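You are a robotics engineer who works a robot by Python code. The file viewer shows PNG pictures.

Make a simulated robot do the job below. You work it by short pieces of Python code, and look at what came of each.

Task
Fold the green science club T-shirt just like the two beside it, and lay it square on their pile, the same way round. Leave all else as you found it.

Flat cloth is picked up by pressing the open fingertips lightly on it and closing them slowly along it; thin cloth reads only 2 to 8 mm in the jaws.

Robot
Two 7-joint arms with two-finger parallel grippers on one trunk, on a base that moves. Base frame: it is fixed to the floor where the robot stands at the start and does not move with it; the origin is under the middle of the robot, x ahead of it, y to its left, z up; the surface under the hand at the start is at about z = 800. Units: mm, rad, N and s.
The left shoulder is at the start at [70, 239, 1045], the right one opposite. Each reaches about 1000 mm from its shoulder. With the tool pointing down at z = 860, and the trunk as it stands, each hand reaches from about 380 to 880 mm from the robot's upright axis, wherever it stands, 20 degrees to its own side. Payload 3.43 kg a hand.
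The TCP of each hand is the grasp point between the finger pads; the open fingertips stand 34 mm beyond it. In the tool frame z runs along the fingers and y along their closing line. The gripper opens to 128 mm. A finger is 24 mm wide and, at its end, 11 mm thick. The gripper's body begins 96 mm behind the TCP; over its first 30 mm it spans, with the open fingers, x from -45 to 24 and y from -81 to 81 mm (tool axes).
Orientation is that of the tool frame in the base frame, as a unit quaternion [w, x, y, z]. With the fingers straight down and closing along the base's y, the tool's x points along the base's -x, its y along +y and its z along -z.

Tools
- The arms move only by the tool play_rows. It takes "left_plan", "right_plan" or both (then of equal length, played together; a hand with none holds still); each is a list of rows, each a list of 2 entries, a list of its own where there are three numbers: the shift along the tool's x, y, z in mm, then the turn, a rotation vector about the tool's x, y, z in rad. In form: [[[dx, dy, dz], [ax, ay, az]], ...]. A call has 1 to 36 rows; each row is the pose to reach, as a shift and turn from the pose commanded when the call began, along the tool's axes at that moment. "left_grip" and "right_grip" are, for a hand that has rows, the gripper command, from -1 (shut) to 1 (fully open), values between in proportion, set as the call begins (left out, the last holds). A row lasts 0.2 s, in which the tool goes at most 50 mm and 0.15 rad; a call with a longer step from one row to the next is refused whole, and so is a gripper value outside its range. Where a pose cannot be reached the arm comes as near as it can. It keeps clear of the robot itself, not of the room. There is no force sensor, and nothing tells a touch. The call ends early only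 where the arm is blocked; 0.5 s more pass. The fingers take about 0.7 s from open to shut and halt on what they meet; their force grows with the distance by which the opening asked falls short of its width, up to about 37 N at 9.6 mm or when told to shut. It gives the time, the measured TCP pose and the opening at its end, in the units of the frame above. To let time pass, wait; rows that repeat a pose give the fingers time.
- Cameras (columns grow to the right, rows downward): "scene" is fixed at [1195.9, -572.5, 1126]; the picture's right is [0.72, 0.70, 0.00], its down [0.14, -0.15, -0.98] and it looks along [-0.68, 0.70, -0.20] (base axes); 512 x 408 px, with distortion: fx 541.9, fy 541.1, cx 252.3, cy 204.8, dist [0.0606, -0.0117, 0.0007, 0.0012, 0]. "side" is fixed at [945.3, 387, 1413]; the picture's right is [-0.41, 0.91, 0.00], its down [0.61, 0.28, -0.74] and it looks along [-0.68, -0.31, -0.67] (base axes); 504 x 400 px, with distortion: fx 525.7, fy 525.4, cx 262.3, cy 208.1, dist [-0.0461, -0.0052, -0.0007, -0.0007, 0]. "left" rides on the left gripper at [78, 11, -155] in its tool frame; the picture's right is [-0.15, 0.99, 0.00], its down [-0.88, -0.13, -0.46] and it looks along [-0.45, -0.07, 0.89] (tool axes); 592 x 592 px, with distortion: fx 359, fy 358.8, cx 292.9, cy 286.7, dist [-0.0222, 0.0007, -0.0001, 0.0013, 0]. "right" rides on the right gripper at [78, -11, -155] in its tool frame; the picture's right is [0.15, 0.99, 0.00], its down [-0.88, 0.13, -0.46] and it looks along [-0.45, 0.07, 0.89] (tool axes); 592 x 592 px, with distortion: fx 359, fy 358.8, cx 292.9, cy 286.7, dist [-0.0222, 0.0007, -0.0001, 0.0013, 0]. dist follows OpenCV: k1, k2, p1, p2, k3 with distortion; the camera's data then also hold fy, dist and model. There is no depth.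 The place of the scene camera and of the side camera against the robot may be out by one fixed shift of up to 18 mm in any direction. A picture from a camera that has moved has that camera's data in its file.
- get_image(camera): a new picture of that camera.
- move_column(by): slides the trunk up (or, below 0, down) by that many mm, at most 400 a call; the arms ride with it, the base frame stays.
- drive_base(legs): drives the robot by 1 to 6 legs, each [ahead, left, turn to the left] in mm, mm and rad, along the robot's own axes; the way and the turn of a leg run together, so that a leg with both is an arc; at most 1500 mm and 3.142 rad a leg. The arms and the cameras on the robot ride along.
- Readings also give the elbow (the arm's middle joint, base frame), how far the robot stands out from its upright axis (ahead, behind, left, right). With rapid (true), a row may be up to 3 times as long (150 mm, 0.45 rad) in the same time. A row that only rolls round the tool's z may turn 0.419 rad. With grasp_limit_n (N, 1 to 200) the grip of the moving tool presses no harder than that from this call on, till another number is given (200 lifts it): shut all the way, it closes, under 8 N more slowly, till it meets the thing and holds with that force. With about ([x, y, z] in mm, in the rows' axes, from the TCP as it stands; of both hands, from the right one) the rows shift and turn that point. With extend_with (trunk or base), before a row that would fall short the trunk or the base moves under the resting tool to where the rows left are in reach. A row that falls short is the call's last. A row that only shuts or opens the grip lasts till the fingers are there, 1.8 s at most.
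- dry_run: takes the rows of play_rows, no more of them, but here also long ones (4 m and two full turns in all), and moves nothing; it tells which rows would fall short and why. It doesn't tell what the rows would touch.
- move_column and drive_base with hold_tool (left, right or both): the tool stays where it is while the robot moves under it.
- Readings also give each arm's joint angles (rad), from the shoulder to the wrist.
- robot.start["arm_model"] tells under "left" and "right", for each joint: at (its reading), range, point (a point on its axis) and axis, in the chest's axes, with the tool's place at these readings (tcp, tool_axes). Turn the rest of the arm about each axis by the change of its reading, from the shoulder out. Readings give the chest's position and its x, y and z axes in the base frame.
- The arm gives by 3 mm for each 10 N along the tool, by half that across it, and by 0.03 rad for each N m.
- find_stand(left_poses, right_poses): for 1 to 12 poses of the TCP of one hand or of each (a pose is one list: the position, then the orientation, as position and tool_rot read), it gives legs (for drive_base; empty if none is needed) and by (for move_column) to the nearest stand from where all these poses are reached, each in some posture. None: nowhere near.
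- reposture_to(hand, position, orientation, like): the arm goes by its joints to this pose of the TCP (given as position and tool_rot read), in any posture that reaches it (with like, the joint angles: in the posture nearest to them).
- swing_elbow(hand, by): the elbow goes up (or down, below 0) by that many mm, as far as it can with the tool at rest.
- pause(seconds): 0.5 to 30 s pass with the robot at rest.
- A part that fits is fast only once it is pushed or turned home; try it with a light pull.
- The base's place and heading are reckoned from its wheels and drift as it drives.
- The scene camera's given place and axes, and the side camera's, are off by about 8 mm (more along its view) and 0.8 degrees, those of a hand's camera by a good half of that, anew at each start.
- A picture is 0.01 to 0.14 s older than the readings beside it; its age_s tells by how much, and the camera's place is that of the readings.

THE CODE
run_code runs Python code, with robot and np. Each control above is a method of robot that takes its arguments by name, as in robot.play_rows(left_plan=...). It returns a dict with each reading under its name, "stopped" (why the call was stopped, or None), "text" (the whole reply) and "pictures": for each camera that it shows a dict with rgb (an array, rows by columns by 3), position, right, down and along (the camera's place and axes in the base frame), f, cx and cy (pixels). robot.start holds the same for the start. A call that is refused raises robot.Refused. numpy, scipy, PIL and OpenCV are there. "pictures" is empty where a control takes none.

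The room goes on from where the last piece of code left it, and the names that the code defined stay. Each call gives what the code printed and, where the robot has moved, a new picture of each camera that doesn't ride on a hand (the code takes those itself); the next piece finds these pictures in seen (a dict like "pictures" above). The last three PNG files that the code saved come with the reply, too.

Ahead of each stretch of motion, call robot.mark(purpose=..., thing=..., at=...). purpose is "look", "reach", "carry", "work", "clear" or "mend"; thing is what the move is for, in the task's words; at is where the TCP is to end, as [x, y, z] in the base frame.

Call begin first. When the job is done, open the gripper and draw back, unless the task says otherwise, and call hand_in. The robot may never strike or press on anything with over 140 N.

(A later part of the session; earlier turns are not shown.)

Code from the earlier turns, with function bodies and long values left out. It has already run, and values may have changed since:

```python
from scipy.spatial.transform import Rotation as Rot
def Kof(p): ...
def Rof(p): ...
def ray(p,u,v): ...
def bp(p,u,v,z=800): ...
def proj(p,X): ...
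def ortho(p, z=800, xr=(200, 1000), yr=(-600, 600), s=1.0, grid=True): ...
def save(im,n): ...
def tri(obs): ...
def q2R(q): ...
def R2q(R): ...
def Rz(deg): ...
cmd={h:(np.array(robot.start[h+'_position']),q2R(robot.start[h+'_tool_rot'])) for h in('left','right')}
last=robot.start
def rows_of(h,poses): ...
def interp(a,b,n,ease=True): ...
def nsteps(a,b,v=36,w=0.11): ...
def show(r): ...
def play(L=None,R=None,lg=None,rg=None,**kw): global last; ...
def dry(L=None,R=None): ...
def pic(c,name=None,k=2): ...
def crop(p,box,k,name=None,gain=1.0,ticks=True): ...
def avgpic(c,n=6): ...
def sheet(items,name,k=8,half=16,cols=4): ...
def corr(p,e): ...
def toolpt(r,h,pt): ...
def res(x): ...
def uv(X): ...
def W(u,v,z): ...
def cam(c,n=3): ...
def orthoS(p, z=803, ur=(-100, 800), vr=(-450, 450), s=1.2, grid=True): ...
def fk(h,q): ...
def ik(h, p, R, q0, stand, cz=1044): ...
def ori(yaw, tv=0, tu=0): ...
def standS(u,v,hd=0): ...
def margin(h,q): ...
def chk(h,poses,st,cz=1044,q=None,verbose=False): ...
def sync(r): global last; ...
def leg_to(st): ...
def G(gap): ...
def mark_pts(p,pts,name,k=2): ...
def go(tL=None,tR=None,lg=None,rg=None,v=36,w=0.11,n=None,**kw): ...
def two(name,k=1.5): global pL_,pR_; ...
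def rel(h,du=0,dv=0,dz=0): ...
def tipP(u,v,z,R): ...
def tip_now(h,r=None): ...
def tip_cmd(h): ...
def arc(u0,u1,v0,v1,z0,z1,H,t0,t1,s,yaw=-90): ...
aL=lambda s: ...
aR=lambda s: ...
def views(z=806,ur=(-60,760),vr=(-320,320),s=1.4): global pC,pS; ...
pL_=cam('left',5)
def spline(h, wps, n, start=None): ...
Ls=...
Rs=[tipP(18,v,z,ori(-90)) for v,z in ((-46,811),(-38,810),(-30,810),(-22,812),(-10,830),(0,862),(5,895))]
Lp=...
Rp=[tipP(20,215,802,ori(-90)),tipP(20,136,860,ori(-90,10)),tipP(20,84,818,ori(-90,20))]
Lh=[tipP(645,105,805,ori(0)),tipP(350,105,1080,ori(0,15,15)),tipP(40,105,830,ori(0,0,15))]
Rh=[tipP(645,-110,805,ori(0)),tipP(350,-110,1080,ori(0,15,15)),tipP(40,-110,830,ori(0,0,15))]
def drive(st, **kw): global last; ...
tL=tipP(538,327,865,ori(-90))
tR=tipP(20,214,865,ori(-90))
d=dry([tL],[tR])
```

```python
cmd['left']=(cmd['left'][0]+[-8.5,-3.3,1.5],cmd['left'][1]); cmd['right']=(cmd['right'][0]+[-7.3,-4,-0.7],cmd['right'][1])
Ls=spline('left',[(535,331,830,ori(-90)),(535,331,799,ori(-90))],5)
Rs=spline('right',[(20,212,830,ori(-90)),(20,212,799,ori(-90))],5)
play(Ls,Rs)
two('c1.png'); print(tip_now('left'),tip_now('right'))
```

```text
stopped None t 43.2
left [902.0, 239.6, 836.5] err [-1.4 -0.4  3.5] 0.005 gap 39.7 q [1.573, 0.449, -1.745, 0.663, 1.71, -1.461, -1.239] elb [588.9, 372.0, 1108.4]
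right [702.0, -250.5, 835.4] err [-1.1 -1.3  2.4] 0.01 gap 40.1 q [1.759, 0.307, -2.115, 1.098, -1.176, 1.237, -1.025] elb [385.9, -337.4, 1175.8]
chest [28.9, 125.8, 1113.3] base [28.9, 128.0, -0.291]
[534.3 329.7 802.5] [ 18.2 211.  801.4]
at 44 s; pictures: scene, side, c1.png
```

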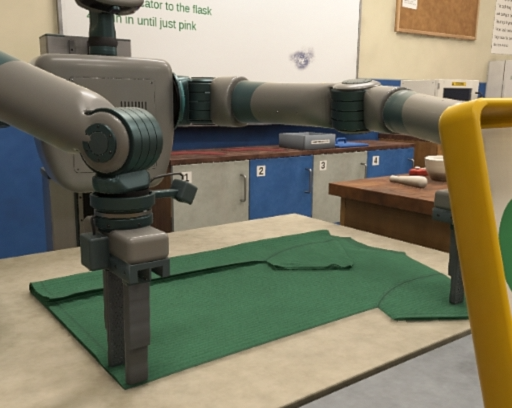

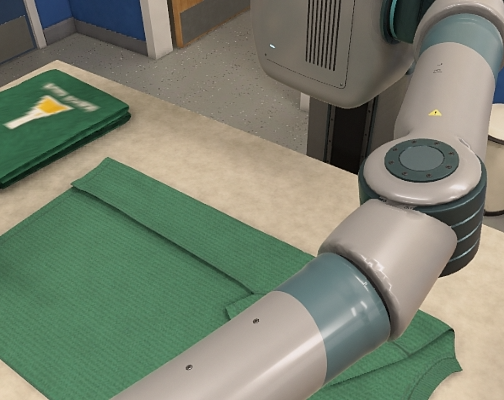

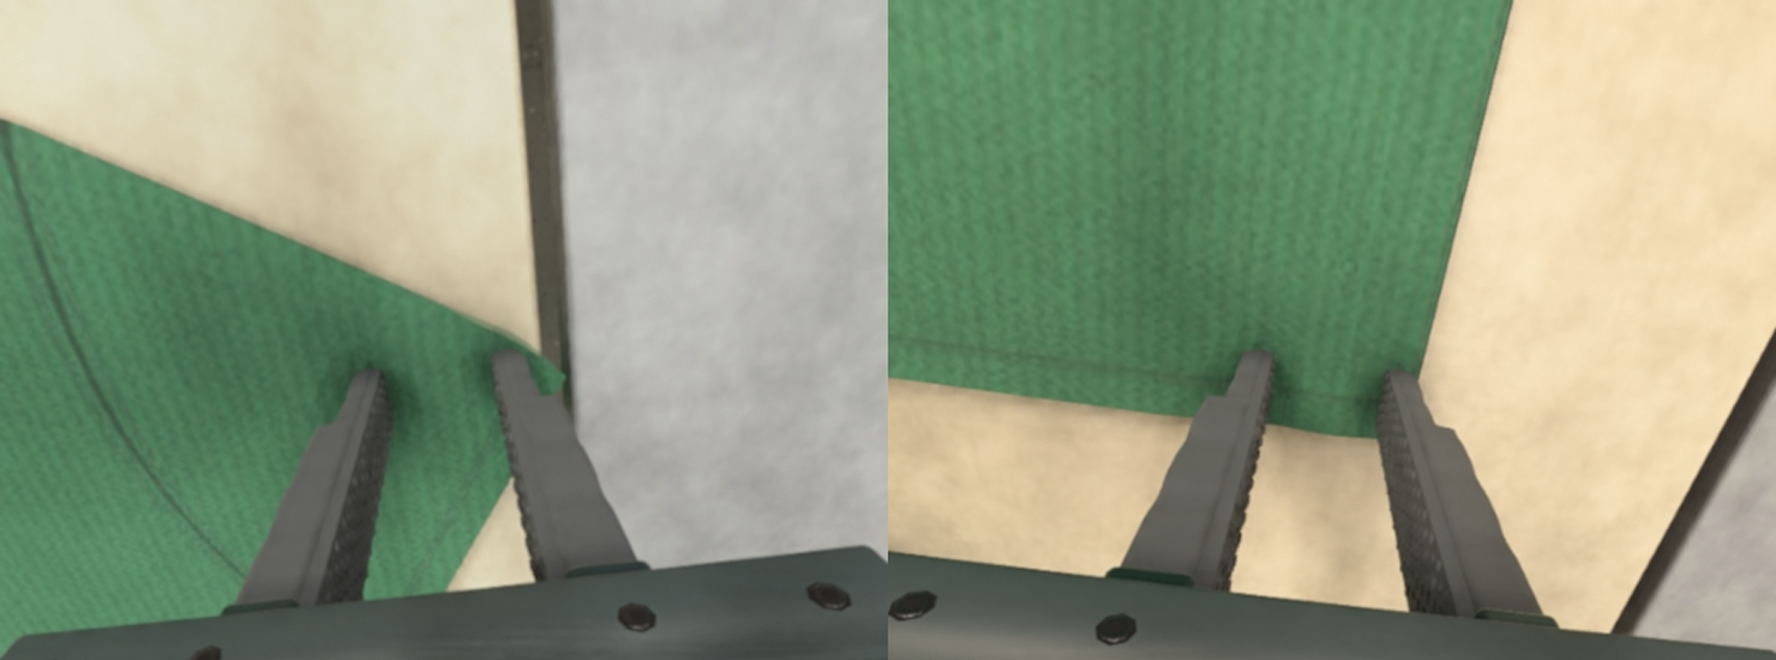

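```python
robot.mark(purpose='work',thing='far side of the green T-shirt',at=W(535,-14,858).tolist())
for g in (30,20,10):
    go(rel('left',0,-5,0),rel('right',0,-5,0),G(g),G(g),n=1)
r=go(rel('left',0,-2.5,0),rel('right',0,-2.5,0),-1,-1,n=2)
two('c0.png'); print(tip_now('left'),tip_now('right'))
aL=lambda s: arc(535,535,313,-12,802,826,140,0,10,s)
aR=lambda s: arc(20,20,194,86,802,820,50,0,25,s)
ss=np.linspace(0,1,21)[1:]
d=dry([aL(s) for s in ss],[aR(s) for s in ss])
if 'every row' in d['text'] and r['left_finger_gap']>2.5 and r['right_finger_gap']>2.5:
    play([aL(s) for s in ss],[aR(s) for s in ss])
    two('c1.png'); views(); crop(pC,(0,170,420,400),3,'c2.png',1.3)
```

```text
stopped None t 44.3
left [898.4, 239.4, 836.3] err [-0.  -1.4  3.3] 0.005 gap 30.0 q [1.576, 0.471, -1.745, 0.719, 1.703, -1.454, -1.206] elb [587.5, 382.3, 1113.4]
right [698.3, -250.4, 836.7] err [ 0.1 -2.   3.7] 0.004 gap 29.8 q [1.766, 0.323, -2.117, 1.133, -1.183, 1.222, -1.009] elb [386.2, -344.6, 1175.4]
chest [29.1, 125.8, 1113.1] base [28.9, 128.0, -0.291]
stopped None t 45.2
left [893.1, 240.7, 835.3] err [-0.4 -0.9  2.3] 0.006 gap 20.0 q [1.58, 0.497, -1.745, 0.777, 1.696, -1.449, -1.175] elb [587.3, 393.7, 1112.5]
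right [693.5, -248.8, 836.8] err [ 0.2 -1.2  3.8] 0.008 gap 19.8 q [1.775, 0.335, -2.121, 1.164, -1.192, 1.213, -0.99] elb [381.9, -349.5, 1178.2]
chest [29.1, 125.8, 1113.1] base [28.9, 128.0, -0.291]
stopped None t 46.2
left [888.1, 241.3, 835.9] err [-0.4 -1.1  2.9] 0.007 gap 9.8 q [1.583, 0.518, -1.745, 0.824, 1.691, -1.445, -1.148] elb [586.2, 402.7, 1111.9]
right [688.8, -248.0, 835.8] err [ 0.5 -1.2  2.8] 0.006 gap 10.1 q [1.78, 0.342, -2.122, 1.19, -1.197, 1.211, -0.974] elb [379.0, -353.9, 1180.9]
chest [29.2, 126.0, 1113.1] base [28.9, 128.0, -0.291]
stopped None t 47.4
left [884.8, 241.1, 836.6] err [-1.3 -1.7  3.6] 0.005 gap 3.7 q [1.583, 0.52, -1.747, 0.833, 1.689, -1.449, -1.141] elb [585.4, 401.6, 1113.3]
right [686.8, -247.1, 835.0] err [ 0.9 -0.7  2. ] 0.005 gap 4.6 q [1.782, 0.349, -2.122, 1.201, -1.199, 1.208, -0.969] elb [378.8, -353.5, 1178.9]
chest [28.9, 126.0, 1113.2] base [28.9, 128.0, -0.291]
[533.1 312.6 802.6] [ 19.4 195.7 801. ]
every row is in reach
stopped None t 53.9
left [556.4, 297.9, 861.8] err [-2.6  1.8  2.3] 0.007 gap 3.4 q [1.735, 1.14, -1.831, 2.388, 1.358, -1.408, -0.178] elb [465.2, 635.5, 1137.6]
right [563.6, -227.7, 850.6] err [-1.  -1.1 -0.2] 0.006 gap 4.3 q [1.901, 0.672, -2.155, 2.082, -2.002, 1.011, -0.138] elb [280.4, -452.6, 1212.7]
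chest [28.9, 126.2, 1113.4] base [28.9, 128.0, -0.291]
at 54 s; pictures: scene, side, c1.png, o1.png, c2.png
```

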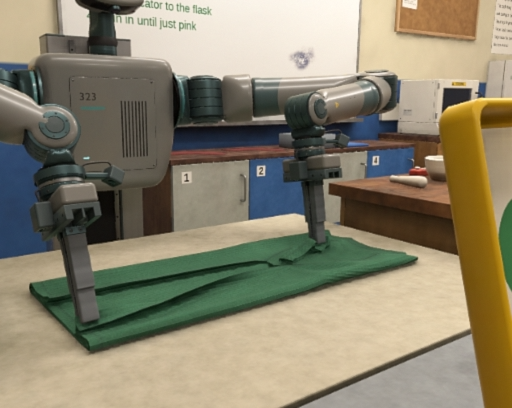

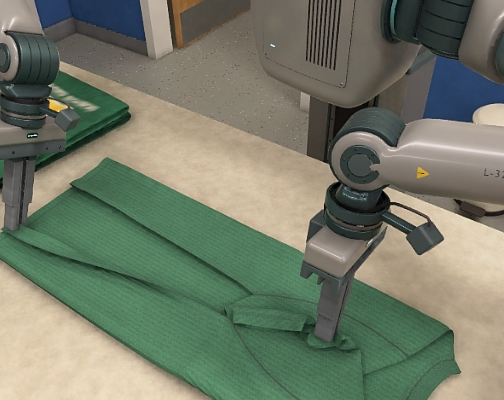

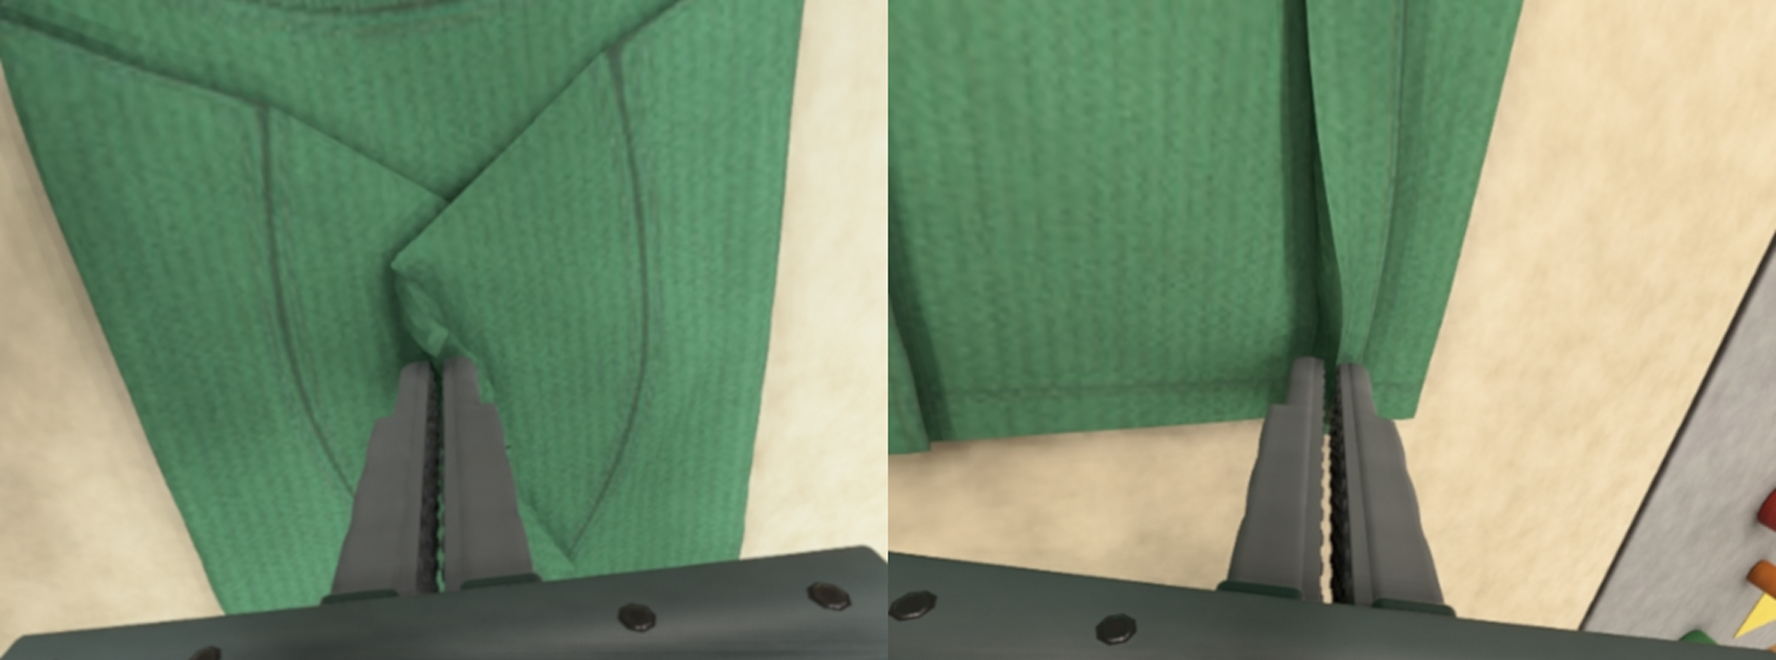

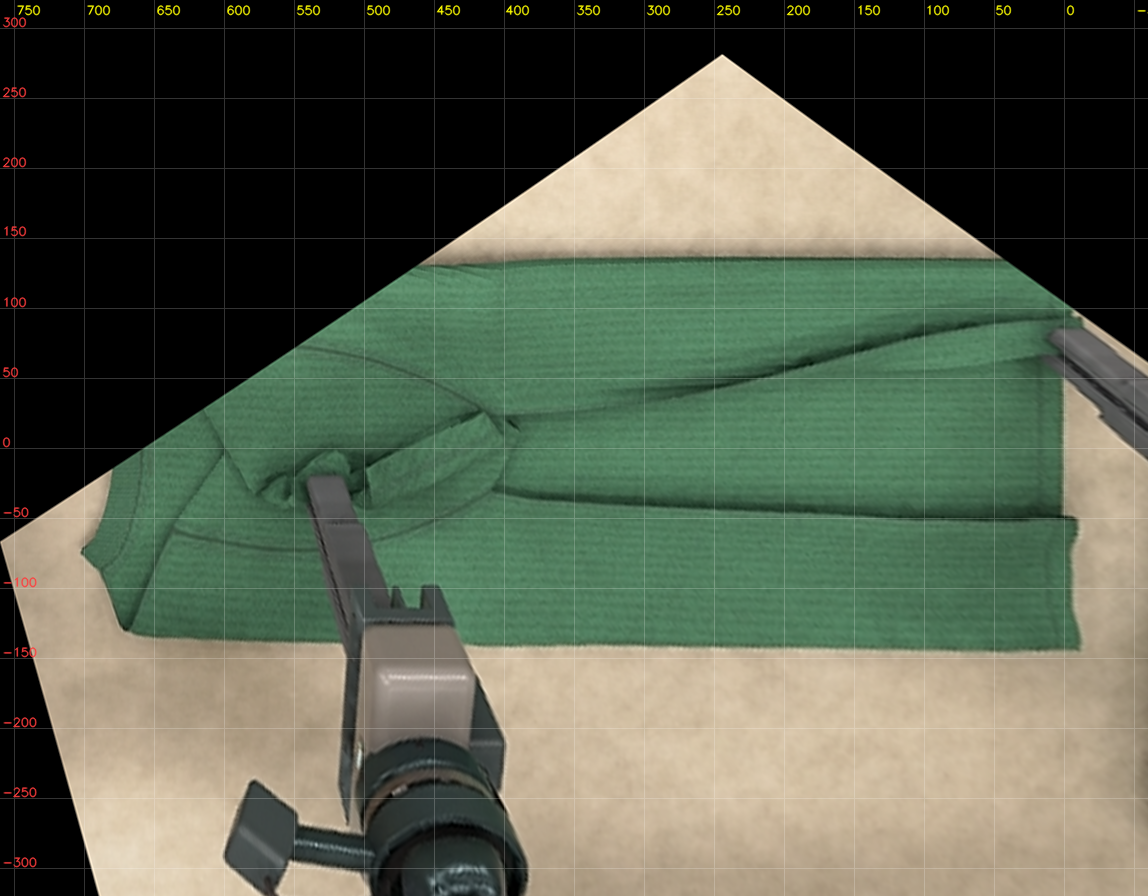

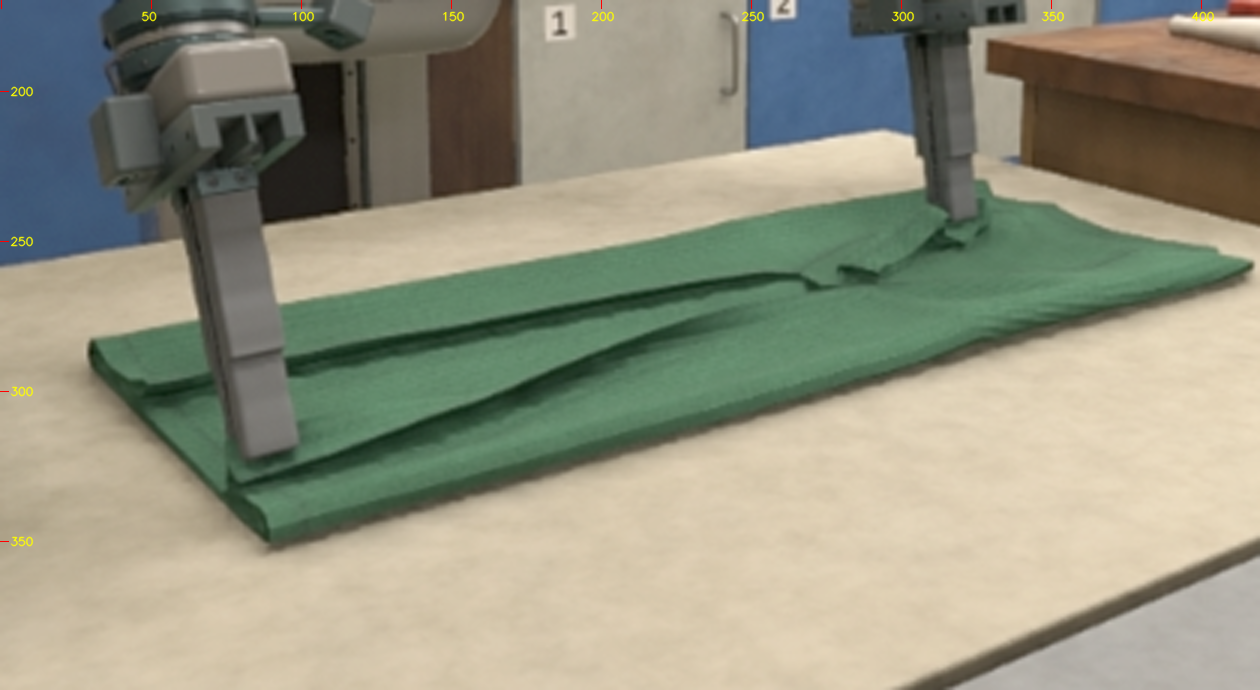

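```python
def fingP(u,v,z,R,off): return (W(u,v,z)-R.apply([0,off,34]),R)
oL,oR=28+5.5,22+5.5
Ls=[tipP(535,-12,829,ori(-90,8)),tipP(533,-10,831,ori(-90,3)),fingP(528,26,830,ori(-90,-3),oL),fingP(524,26,821,ori(-90,-9),oL)]+\
   [fingP(u,v,z,ori(-90,-12),oL) for u,v,z in ((522,16,814),(522,0,813),(522,-18,813),(523,-36,813),(524,-54,812),(526,-72,812),(528,-88,812),(530,-100,816),(532,-106,838),(534,-100,872))]
Rs=[tipP(20,86,825,ori(-90,20)),tipP(20,88,827,ori(-90,13)),fingP(19,118,827,ori(-90,6),oR),fingP(18,118,823,ori(-90,-1),oR)]+\
   [fingP(18,v,z,ori(-90,t),oR) for v,z,t in ((112,819,-7),(100,816,-10),(88,814,-10),(76,812,-10),(64,811,-10),(52,810,-10),(42,810,-10),(34,812,-10),(26,836,-10),(24,872,-10))]
d=dry(Ls,Rs)
if 'every row' in d['text']:
    robot.mark(purpose='clear',thing='far side of the green T-shirt',at=Ls[-1][0].tolist())
    play(Ls,Rs,G(56),G(44))
    two('c1.png'); views(); crop(pC,(0,170,440,400),3,'c2.png',1.3)
```

```text
every row is in reach
stopped None t 58.2
left [452.2, 313.3, 911.1] err [-0.2  0.9 -1.1] 0.007 gap 56.2 q [1.843, 1.152, -1.778, 2.429, 1.873, -1.55, -0.19] elb [455.7, 642.4, 1161.2]
right [495.0, -217.6, 911.6] err [-1.4 -0.1  1.3] 0.001 gap 43.9 q [1.984, 0.613, -2.077, 1.84, -1.155, 1.346, -0.641] elb [286.0, -432.1, 1244.0]
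chest [28.2, 127.4, 1112.0] base [28.9, 128.0, -0.291]
at 58 s; pictures: scene, side, c1.png, o1.png, c2.png
```

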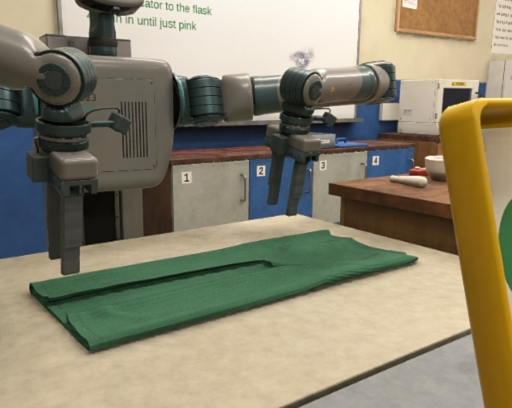

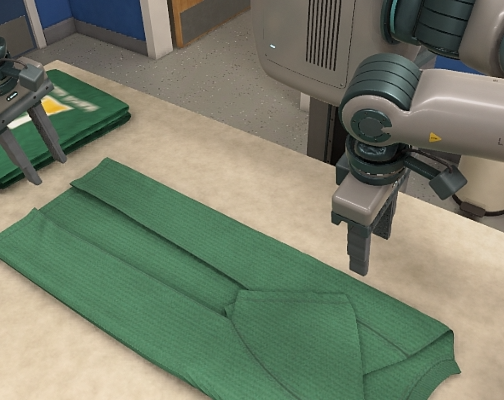

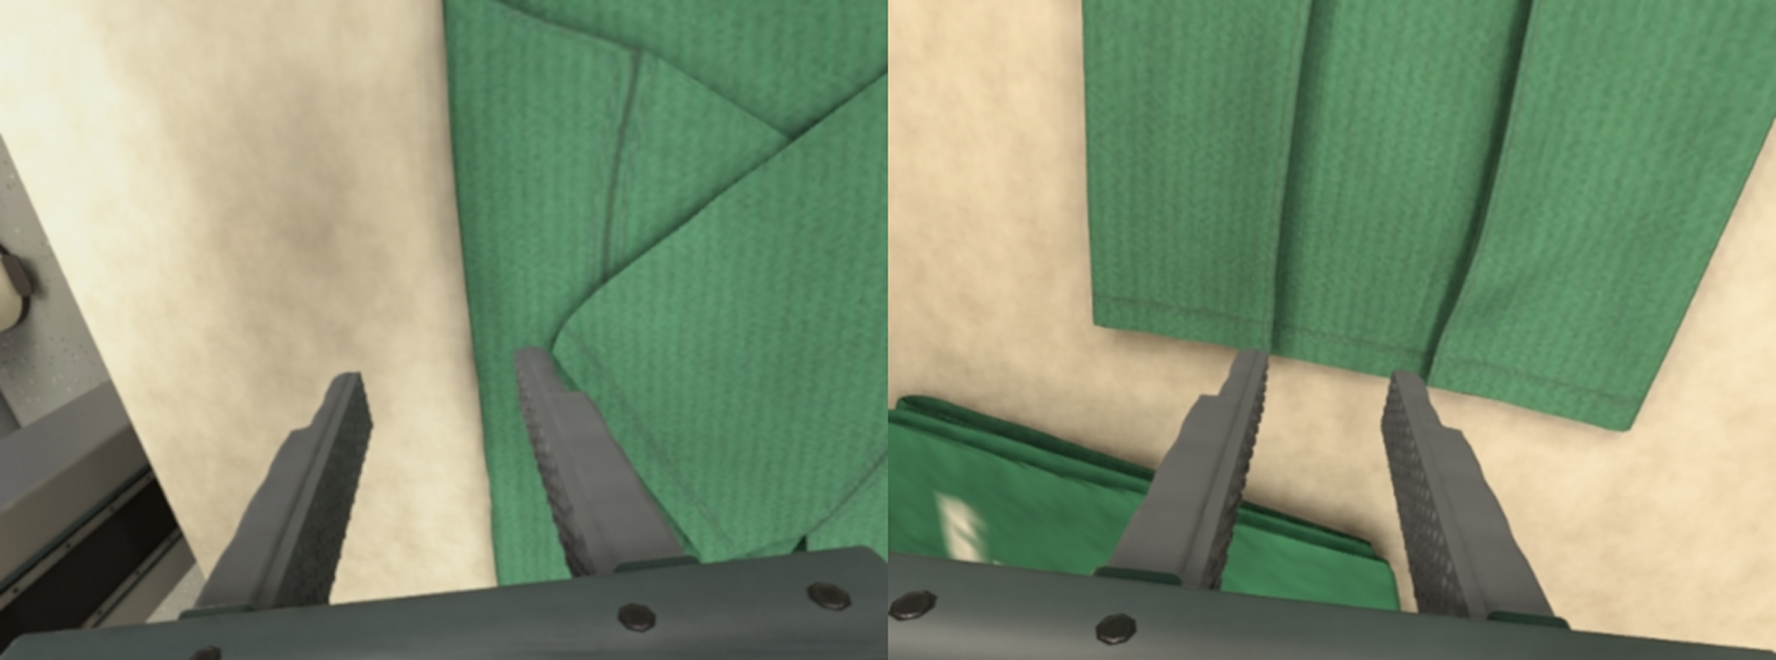

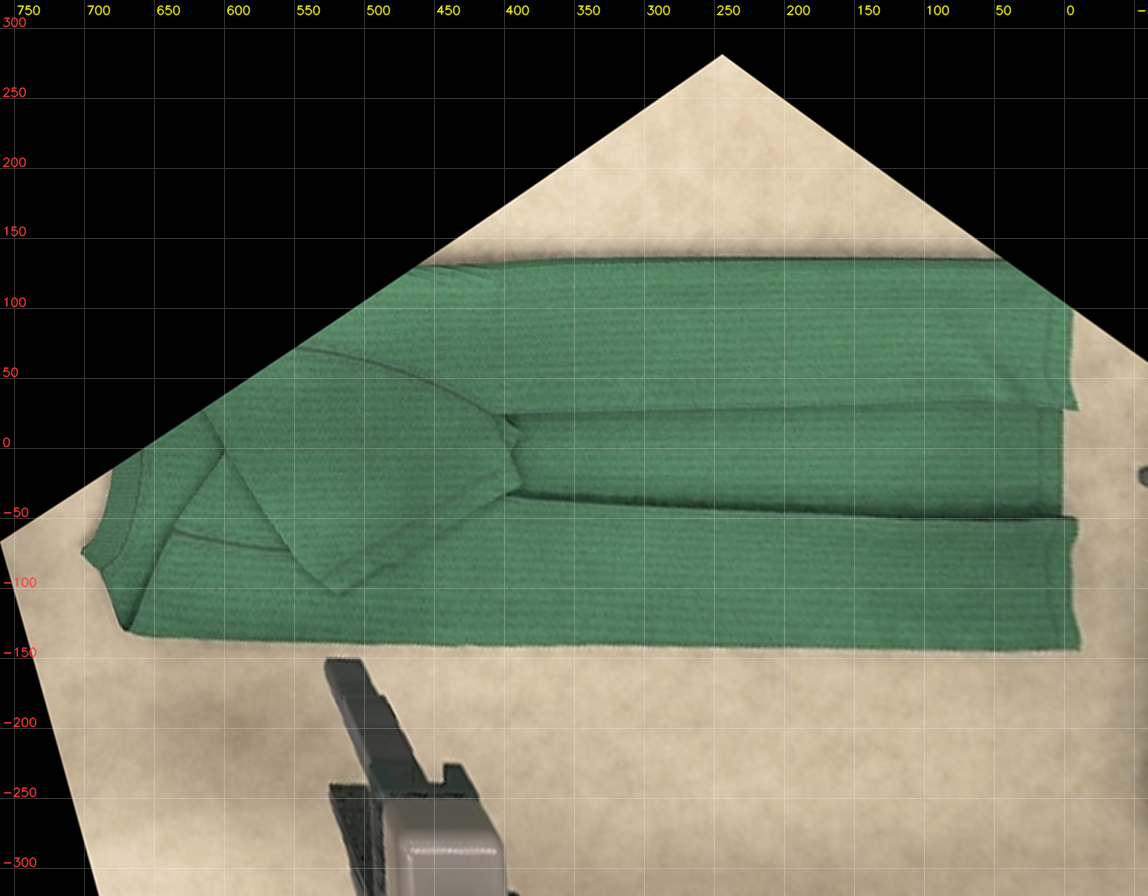

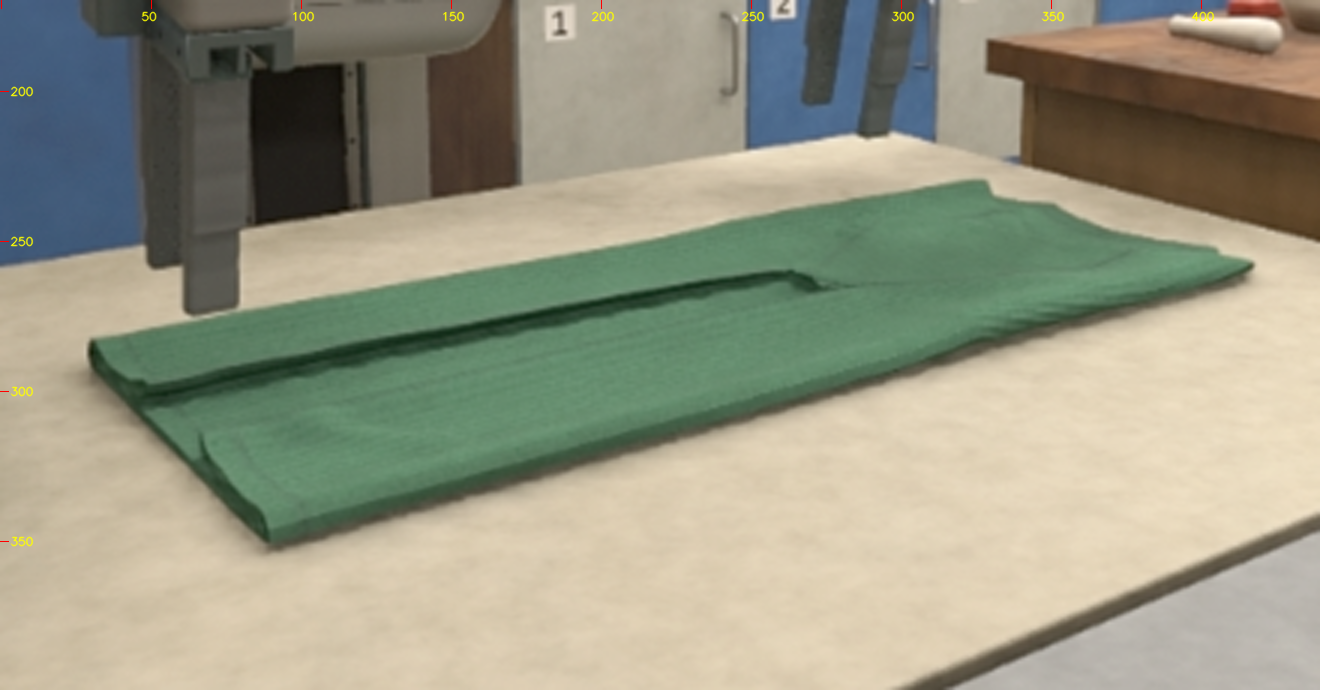

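```python
save(orthoS(pC,806,(-60,760),(-220,220),1.4),'o2.png')
Y=-180
def qinit(h):
    q=np.array(last[h+'_joint angles']); q[6]+= (-1.57 if h=='left' else 1.57); return q
A=lambda v:[tipP(632,v,870,ori(Y)),tipP(632,v,803,ori(Y)),tipP(520,v,960,ori(Y)),tipP(400,v,1035,ori(Y))]
B=lambda v:[tipP(280,v,1035,ori(Y)),tipP(170,v,960,ori(Y)),tipP(67,v,835,ori(Y)),tipP(-25,v,825,ori(Y,0,-10)),tipP(315,v,810,ori(Y))]
for cz in (1114,):
  for ub,vb,hd in [(360,-520,0),(400,-520,0),(380,-540,0),(300,-530,8),(283,-525,12)]:
    st=standS(ub,vb,hd); print('S1',ub,vb,hd,chk('left',A(110),st,cz,qinit('left')),chk('right',A(-110),st,cz,qinit('right')))
  for ub,vb,hd in [(260,-520,0),(220,-520,0),(180,-520,0),(200,-540,0),(283,-520,-8)]:
    st=standS(ub,vb,hd); print('S2',ub,vb,hd,chk('left',B(110),st,cz,qinit('left')),chk('right',B(-110),st,cz,qinit('right')))
st=standS(390,-525,0); chk('left',A(110),st,1114,qinit('left'),True); chk('right',A(-110),st,1114,qinit('right'),True)
st=standS(220,-525,0); chk('left',B(110),st,1114,qinit('left'),True); chk('right',B(-110),st,1114,qinit('right'),True)
```

```text
S1 360 -520 0 [(0, 0.54, 6), (0, 0.63, 6), (0, 0.44, 6), (0, 0.36, 6)] [(0, 0.02, 2), (0, 0.02, 2), (0, 0.32, 2), (0, 0.49, 6)]
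S1 400 -520 0 [(0, 0.54, 6), (0, 0.63, 6), (0, 0.44, 6), (0, 0.36, 6)] [(0, 0.09, 2), (0, 0.05, 2), (0, 0.38, 2), (0, 0.47, 4)]
S1 380 -540 0 [(0, 0.54, 6), (0, 0.63, 6), (0, 0.44, 6), (0, 0.35, 6)] [(0, 0.05, 2), (0, 0.02, 2), (0, 0.34, 2), (0, 0.55, 4)]
S1 300 -530 8 [(0, 0.53, 6), (0, 0.55, 7), (0, 0.43, 6), (0, 0.35, 6)] [(0, 0.02, 2), (0, 0.02, 2), (0, 0.32, 2), (0, 0.57, 6)]
S1 283 -525 12 [(0, 0.48, 7), (0, 0.49, 7), (0, 0.43, 6), (0, 0.35, 6)] [(0, 0.04, 2), (0, 0.02, 2), (0, 0.33, 2), (0, 0.57, 4)]
S2 260 -520 0 [(0, 0.36, 6), (0, 0.42, 2), (0, 0.16, 2), (0, 0.02, 2), (0, 0.59, 6)] [(0, 0.5, 4), (0, 0.25, 4), (0, 0.11, 4), (0, 0.1, 4), (0, 0.45, 4)]
S2 220 -520 0 [(0, 0.35, 6), (0, 0.46, 6), (0, 0.27, 2), (0, 0.15, 2), (0, 0.67, 6)] [(0, 0.53, 2), (0, 0.3, 4), (0, 0.13, 4), (0, 0.11, 4), (0, 0.36, 2)]
S2 180 -520 0 [(0, 0.34, 6), (0, 0.46, 6), (0, 0.37, 2), (0, 0.26, 2), (0, 0.66, 6)] [(0, 0.44, 2), (0, 0.37, 4), (0, 0.17, 4), (0, 0.13, 4), (0, 0.26, 2)]
S2 200 -540 0 [(0, 0.34, 6), (0, 0.45, 6), (0, 0.29, 2), (0, 0.17, 2), (0, 0.66, 6)] [(0, 0.49, 2), (0, 0.39, 4), (0, 0.21, 4), (0, 0.18, 4), (0, 0.32, 2)]
S2 283 -520 -8 [(0, 0.36, 6), (0, 0.46, 6), (0, 0.3, 2), (0, 0.18, 2), (0, 0.68, 6)] [(0, 0.55, 2), (0, 0.33, 4), (0, 0.21, 4), (0, 0.21, 4), (0, 0.37, 2)]
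    [ 1.75  0.7  -1.78  1.66  1.7  -1.47 -2.21] elbow [ 881. -117.] 1171.0 0.0
    [ 1.65  0.7  -1.82  1.65  1.62 -1.37 -2.2 ] elbow [ 879. -111.] 1137.0 0.0
    [ 1.86  0.49 -1.71  1.57  1.83 -1.57 -2.07] elbow [799. -80.] 1223.0 0.0
    [ 1.94  0.22 -1.65  1.34  1.92 -1.65 -2.02] elbow [689. -62.] 1267.0 0.0
    [ 1.98 -0.33 -1.89  1.55 -1.13  1.15  1.72] elbow [318. -93.] 1264.0 0.0
    [ 1.89 -0.37 -1.99  1.54 -1.21  1.07  1.75] elbow [331. -86.] 1225.0 0.0
    [ 2.13 -0.04 -1.82  1.83 -1.06  1.21  1.71] elbow [199. -94.] 1335.0 0.0
    [ 2.23  0.26 -1.76  2.02 -0.97  1.32  1.61] elbow [  68. -124.] 1371.0 0.0
    [ 1.94  0.32 -1.66  1.42  1.92 -1.66 -2.05] elbow [563. -70.] 1264.0 0.0
    [ 1.84  0.1  -1.69  1.31  1.86 -1.55 -1.95] elbow [471. -45.] 1227.0 0.0
    [ 1.66 -0.14 -1.77  1.08  1.76 -1.42 -1.94] elbow [367. -41.] 1148.0 0.0
    [ 1.6  -0.26 -1.72  0.91  1.76 -1.31 -2.  ] elbow [316. -54.] 1122.0 0.0
    [ 1.68  0.41 -1.85  1.58  1.68 -1.34 -2.  ] elbow [600. -56.] 1154.0 0.0
    [ 2.31  0.13 -1.84  1.92 -0.89  1.23  1.57] elbow [ -44. -137.] 1397.0 0.0
    [ 2.25  0.35 -1.98  2.2  -1.09  1.12  1.6 ] elbow [-140. -131.] 1364.0 0.0
    [ 2.07  0.55 -2.22  2.37 -1.51  1.03  1.66] elbow [-224. -118.] 1278.0 0.0
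    [ 2.11  0.64 -2.35  2.39 -1.56  1.14  1.58] elbow [-256. -141.] 1281.0 0.0
    [ 1.92 -0.04 -2.01  1.96 -1.38  1.03  1.87] elbow [ 27. -54.] 1248.0 0.0
at 58 s; pictures: o2.png
```

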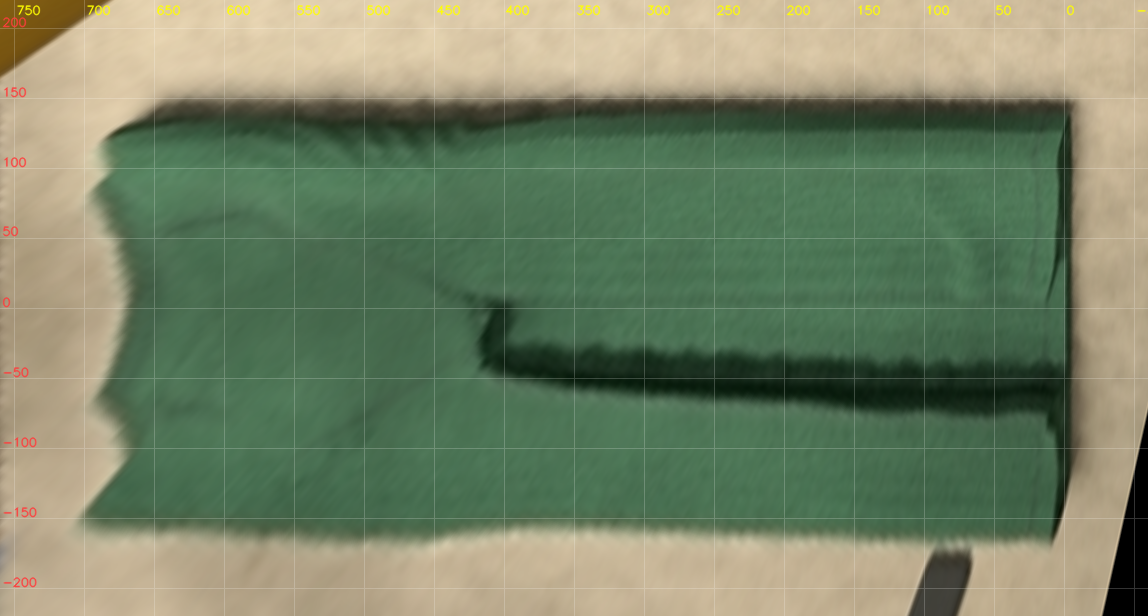

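```python
def drive(st,**kw):
    global last
    c0,A0=np.array(last['chest position']),np.array(last['chest axes'])
    off={h:np.array(last[h+'_position'])-cmd[h][0] for h in cmd}; b0=last['robot x, y, heading']
    r=robot.drive_base(legs=[leg_to(st)],**kw); b1=r['robot x, y, heading']; last=r
    if not kw:
        dR=Rz(np.degrees(b1[2]-b0[2]))
        for h in cmd: cmd[h]=(np.array(r[h+'_position'])-0.5*off[h],dR*cmd[h][1])
    show(r)
    if r['stopped']: print(r['text'])
    return r
robot.mark(purpose='reach',thing='shoulders of the green T-shirt',at=W(632,110,838).tolist())
drive(standS(305,-526,12))
print(tip_now('left'),tip_now('right'))
n=18
Ls=spline('left',[(640,-60,900,ori(-125)),(632,110,872,ori(Y))],13); Ls+= [Ls[-1]]*(n-13)
Rs=spline('right',[(400,-100,900,ori(-125)),(632,-110,872,ori(Y))],n)
d=dry(Ls,Rs)
print([round(float(np.linalg.norm(a[0]-b[0]))) for a,b in zip(Ls,Rs)])
print(np.abs(np.diff([r[0] for r in rows_of('left',Ls)],axis=0)).max())
```

```text
stopped None t 59.8
left [360.0, 466.2, 912.8] err [-0.1  0.4 -0.6] 0.007 gap 56.2 q [1.843, 1.152, -1.778, 2.429, 1.873, -1.55, -0.192] elb [259.1, 779.8, 1160.4]
right [575.4, -21.3, 911.2] err [-0.7 -0.   0.7] 0.003 gap 43.9 q [1.984, 0.613, -2.077, 1.84, -1.155, 1.346, -0.641] elb [448.9, -292.8, 1246.1]
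chest [20.4, 150.3, 1111.5] base [14.6, 149.3, 0.043]
[ 668.7 -248.2  879.5] [222.4  43.6 877.7]
every row is in reach
[501, 465, 426, 387, 350, 318, 294, 276, 264, 255, 250, 248, 248, 237, 229, 224, 221, 220]
29.938208101567284
at 60 s; pictures: scene, side
```

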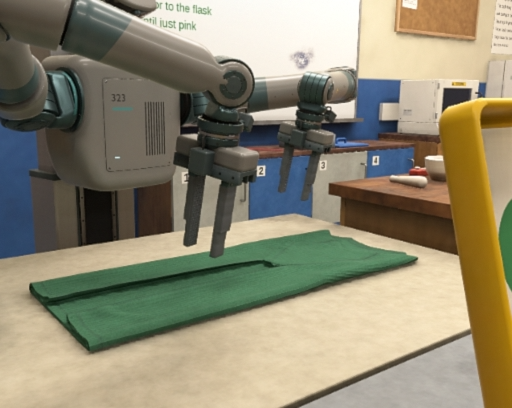

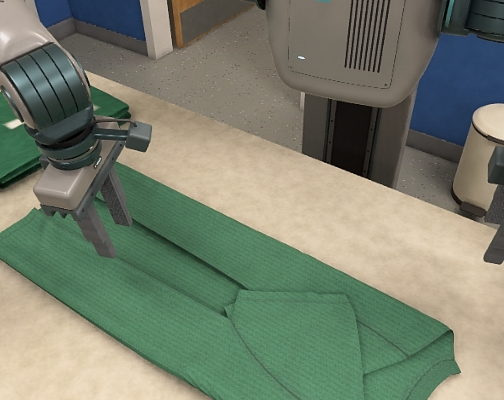

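```python
play(Ls,Rs,G(40),G(40))
two('c1.png')
save(np.hstack([orthoS(pL_,806,(520,760),(-200,200),2.3),orthoS(pR_,806,(520,760),(-200,200),2.3)]),'o1.png')
print(tip_now('left'),tip_now('right'))
```

```text
Traceback (most recent call last):
  File "code28", line 2, in <module>
    play(Ls,Rs,G(40),G(40))
    ~~~~^^^^^^^^^^^^^^^^^^^
  File "code3", line 33, in play
    r=robot.play_rows(**a,**kw); last=r
Refused: row 4 steps farther than a row can; nothing moved
at 60 s; pictures: scene, side
```

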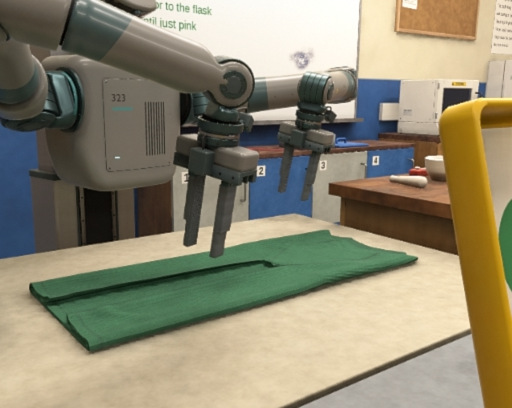

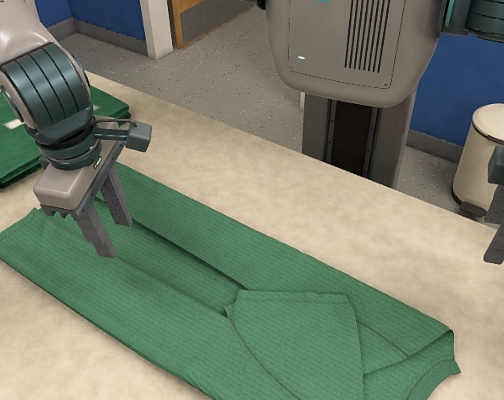

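```python
def steps(h,ps):
    q=[cmd[h]]+list(ps)
    return round(max(np.linalg.norm(b[0]-a[0]) for a,b in zip(q,q[1:])),1),round(max((a[1].inv()*b[1]).magnitude() for a,b in zip(q,q[1:])),3)
n=20
Ls=spline('left',[(640,-50,900,ori(-125)),(632,110,872,ori(Y))],18); Ls+= [Ls[-1]]*(n-18)
Rs=spline('right',[(380,-100,900,ori(-125)),(632,-110,872,ori(Y))],n)
print(steps('left',Ls),steps('right',Rs),[round(float(np.linalg.norm(a[0]-b[0]))) for a,b in zip(Ls,Rs)])
d=dry(Ls,Rs)
if 'every row' in d['text']:
    play(Ls,Rs,G(40),G(40))
    two('c1.png')
    save(np.hstack([orthoS(pL_,806,(520,760),(-200,200),2.3),orthoS(pR_,806,(520,760),(-200,200),2.3)]),'o1.png')
    print(tip_now('left'),tip_now('right'))
```

```text
(np.float64(24.2), 0.131) (np.float64(28.1), 0.118) [509, 481, 452, 421, 390, 360, 332, 308, 287, 269, 252, 238, 227, 220, 216, 216, 219, 224, 221, 220]
every row is in reach
stopped None t 64.4
left [699.8, 370.9, 906.9] err [-1.  -0.4  0.9] 0.007 gap 39.6 q [1.681, 0.541, -1.663, 1.447, 1.66, -1.545, -2.45] elb [448.6, 598.5, 1151.5]
right [482.2, 406.4, 905.4] err [-1.5 -0.2 -0.6] 0.007 gap 40.2 q [2.049, -0.337, -2.019, 1.431, -0.972, 1.1, 1.721] elb [447.4, 100.6, 1281.4]
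chest [23.5, 152.3, 1112.0] base [14.6, 149.4, 0.043]
[631.6 109.2 872.9] [ 631.3 -111.5  871.4]
at 64 s; pictures: scene, side, c1.png, o1.png
```

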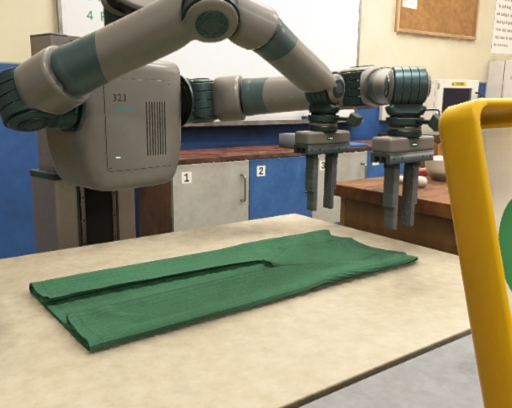

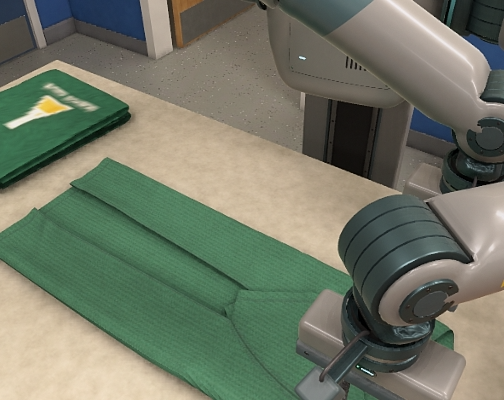

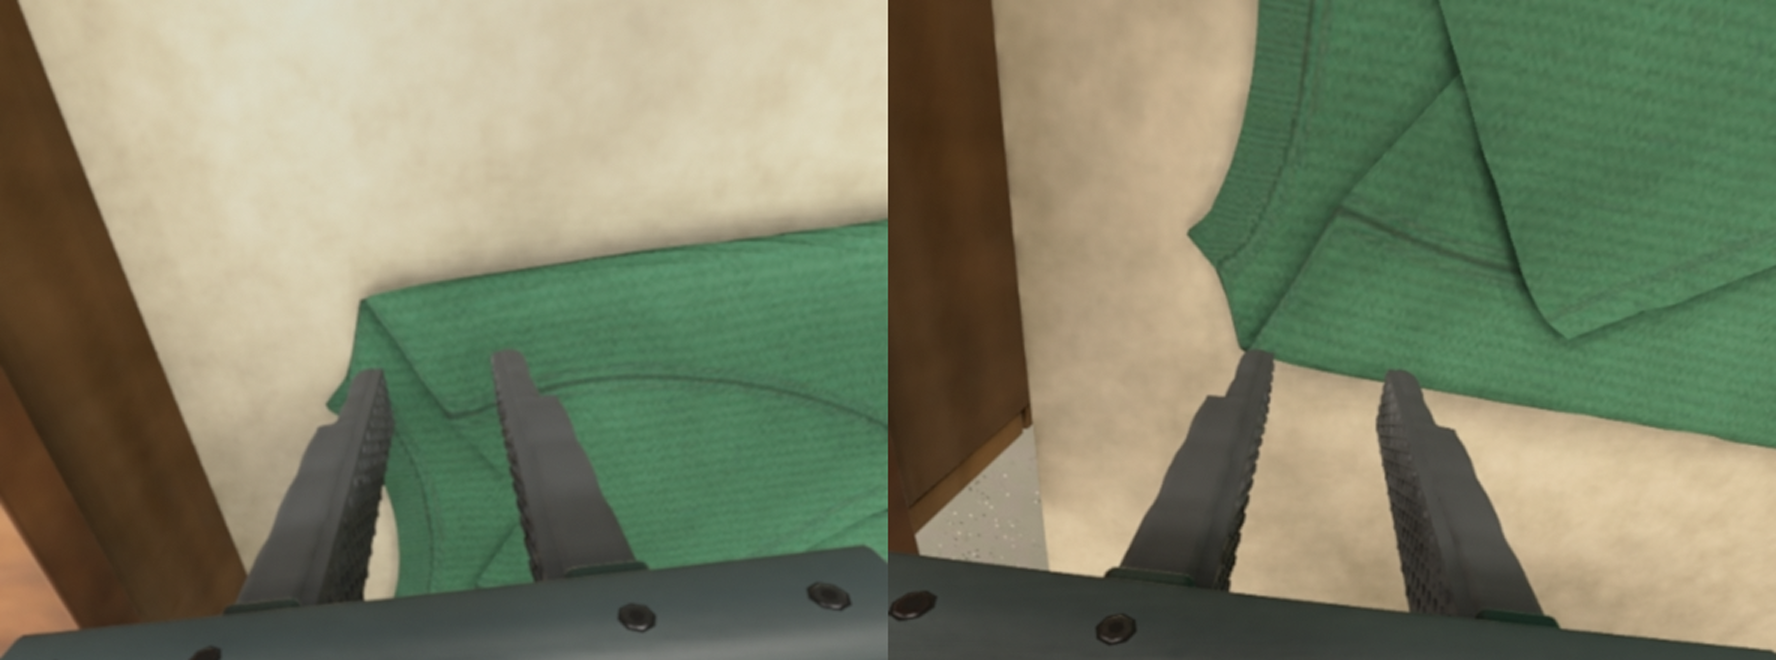

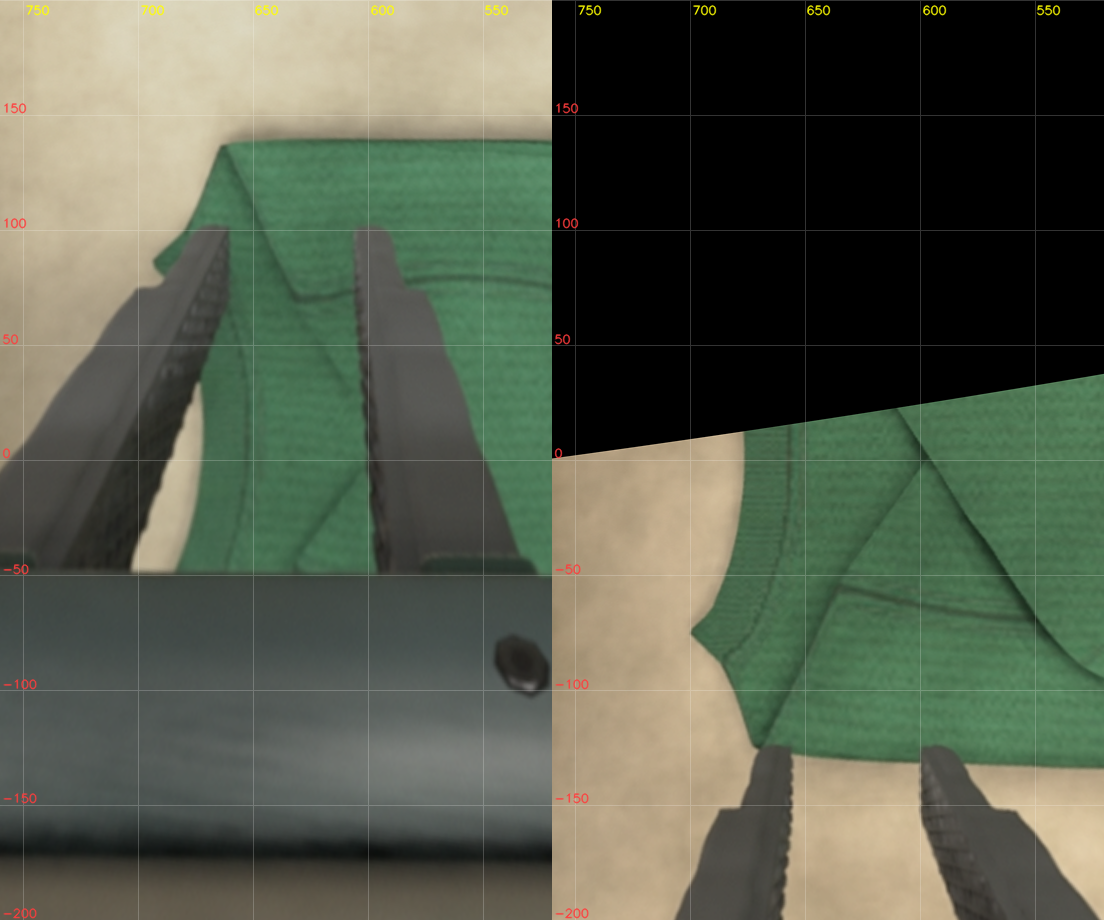

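```python
Ls=spline('left',[(629,115,830,ori(Y)),(629,115,799.5,ori(Y))],5)
Rs=spline('right',[(635,-106,830,ori(Y)),(635,-106,800.5,ori(Y))],5)
r=play(Ls,Rs); print(tip_now('left'),tip_now('right'))
two('c0.png')
if not r['stopped']:
    robot.mark(purpose='work',thing='collar half of the green T-shirt',at=W(67,110,865).tolist())
    for g in (31,22,14):
        go(rel('left',-4.5,0,0),rel('right',-4.5,0,0),G(g),G(g),n=1)
    r=go(rel('left',-3,0,0),rel('right',-3,0,0),-1,-1,n=2)
    two('c1.png'); print(tip_now('left'),tip_now('right'))
```

```text
stopped None t 66.0
left [706.0, 365.1, 839.0] err [ 0.7 -2.4  5.5] 0.011 gap 39.6 q [1.585, 0.522, -1.691, 1.417, 1.592, -1.454, -2.457] elb [454.0, 598.3, 1110.3]
right [486.2, 410.3, 838.9] err [-1.9  1.4  4.4] 0.005 gap 40.1 q [1.852, -0.33, -1.991, 1.407, -1.196, 1.129, 1.803] elb [475.3, 98.4, 1210.0]
chest [19.6, 152.1, 1112.1] base [14.6, 149.4, 0.043]
[626.8 116.4 805. ] [ 636.1 -108.   804.9]
stopped None t 67.0
left [704.4, 363.7, 838.0] err [-0.1  0.6  4.5] 0.012 gap 30.6 q [1.585, 0.52, -1.689, 1.426, 1.587, -1.452, -2.445] elb [458.2, 593.1, 1110.7]
right [486.1, 407.5, 838.5] err [-1.3  3.   4. ] 0.008 gap 30.2 q [1.855, -0.318, -1.991, 1.426, -1.199, 1.119, 1.812] elb [473.9, 93.8, 1209.5]
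chest [20.7, 152.3, 1111.8] base [14.6, 149.5, 0.043]
stopped None t 67.9
left [704.2, 359.0, 839.3] err [0.4 0.4 5.8] 0.009 gap 21.9 q [1.585, 0.51, -1.689, 1.422, 1.587, -1.457, -2.438] elb [455.0, 591.4, 1110.9]
right [485.1, 402.5, 838.1] err [-1.6  2.5  3.6] 0.007 gap 22.2 q [1.859, -0.312, -1.995, 1.44, -1.199, 1.121, 1.817] elb [475.8, 92.0, 1211.3]
chest [20.6, 152.3, 1111.8] base [14.6, 149.4, 0.043]
stopped None t 68.7
left [703.7, 355.7, 838.8] err [0.6 1.5 5.3] 0.006 gap 14.4 q [1.583, 0.506, -1.686, 1.421, 1.592, -1.457, -2.433] elb [457.7, 588.6, 1111.7]
right [485.3, 398.6, 838.3] err [-0.6  3.   3.8] 0.002 gap 14.6 q [1.862, -0.3, -1.995, 1.459, -1.204, 1.114, 1.817] elb [479.0, 85.4, 1212.5]
chest [20.8, 152.3, 1111.8] base [14.6, 149.4, 0.043]
stopped None t 69.7
left [702.8, 352.7, 838.9] err [0.2 1.5 5.4] 0.008 gap 2.0 q [1.583, 0.503, -1.686, 1.426, 1.587, -1.457, -2.423] elb [457.9, 587.0, 1113.5]
right [484.2, 394.7, 839.1] err [-1.2  2.1  4.6] 0.006 gap 6.0 q [1.864, -0.291, -1.995, 1.473, -1.208, 1.107, 1.824] elb [480.5, 83.8, 1216.3]
chest [20.9, 152.2, 1111.8] base [14.6, 149.4, 0.043]
[614.  115.2 804.9] [ 620.5 -107.6  805.1]
at 70 s; pictures: scene, side, c0.png, c1.png
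```

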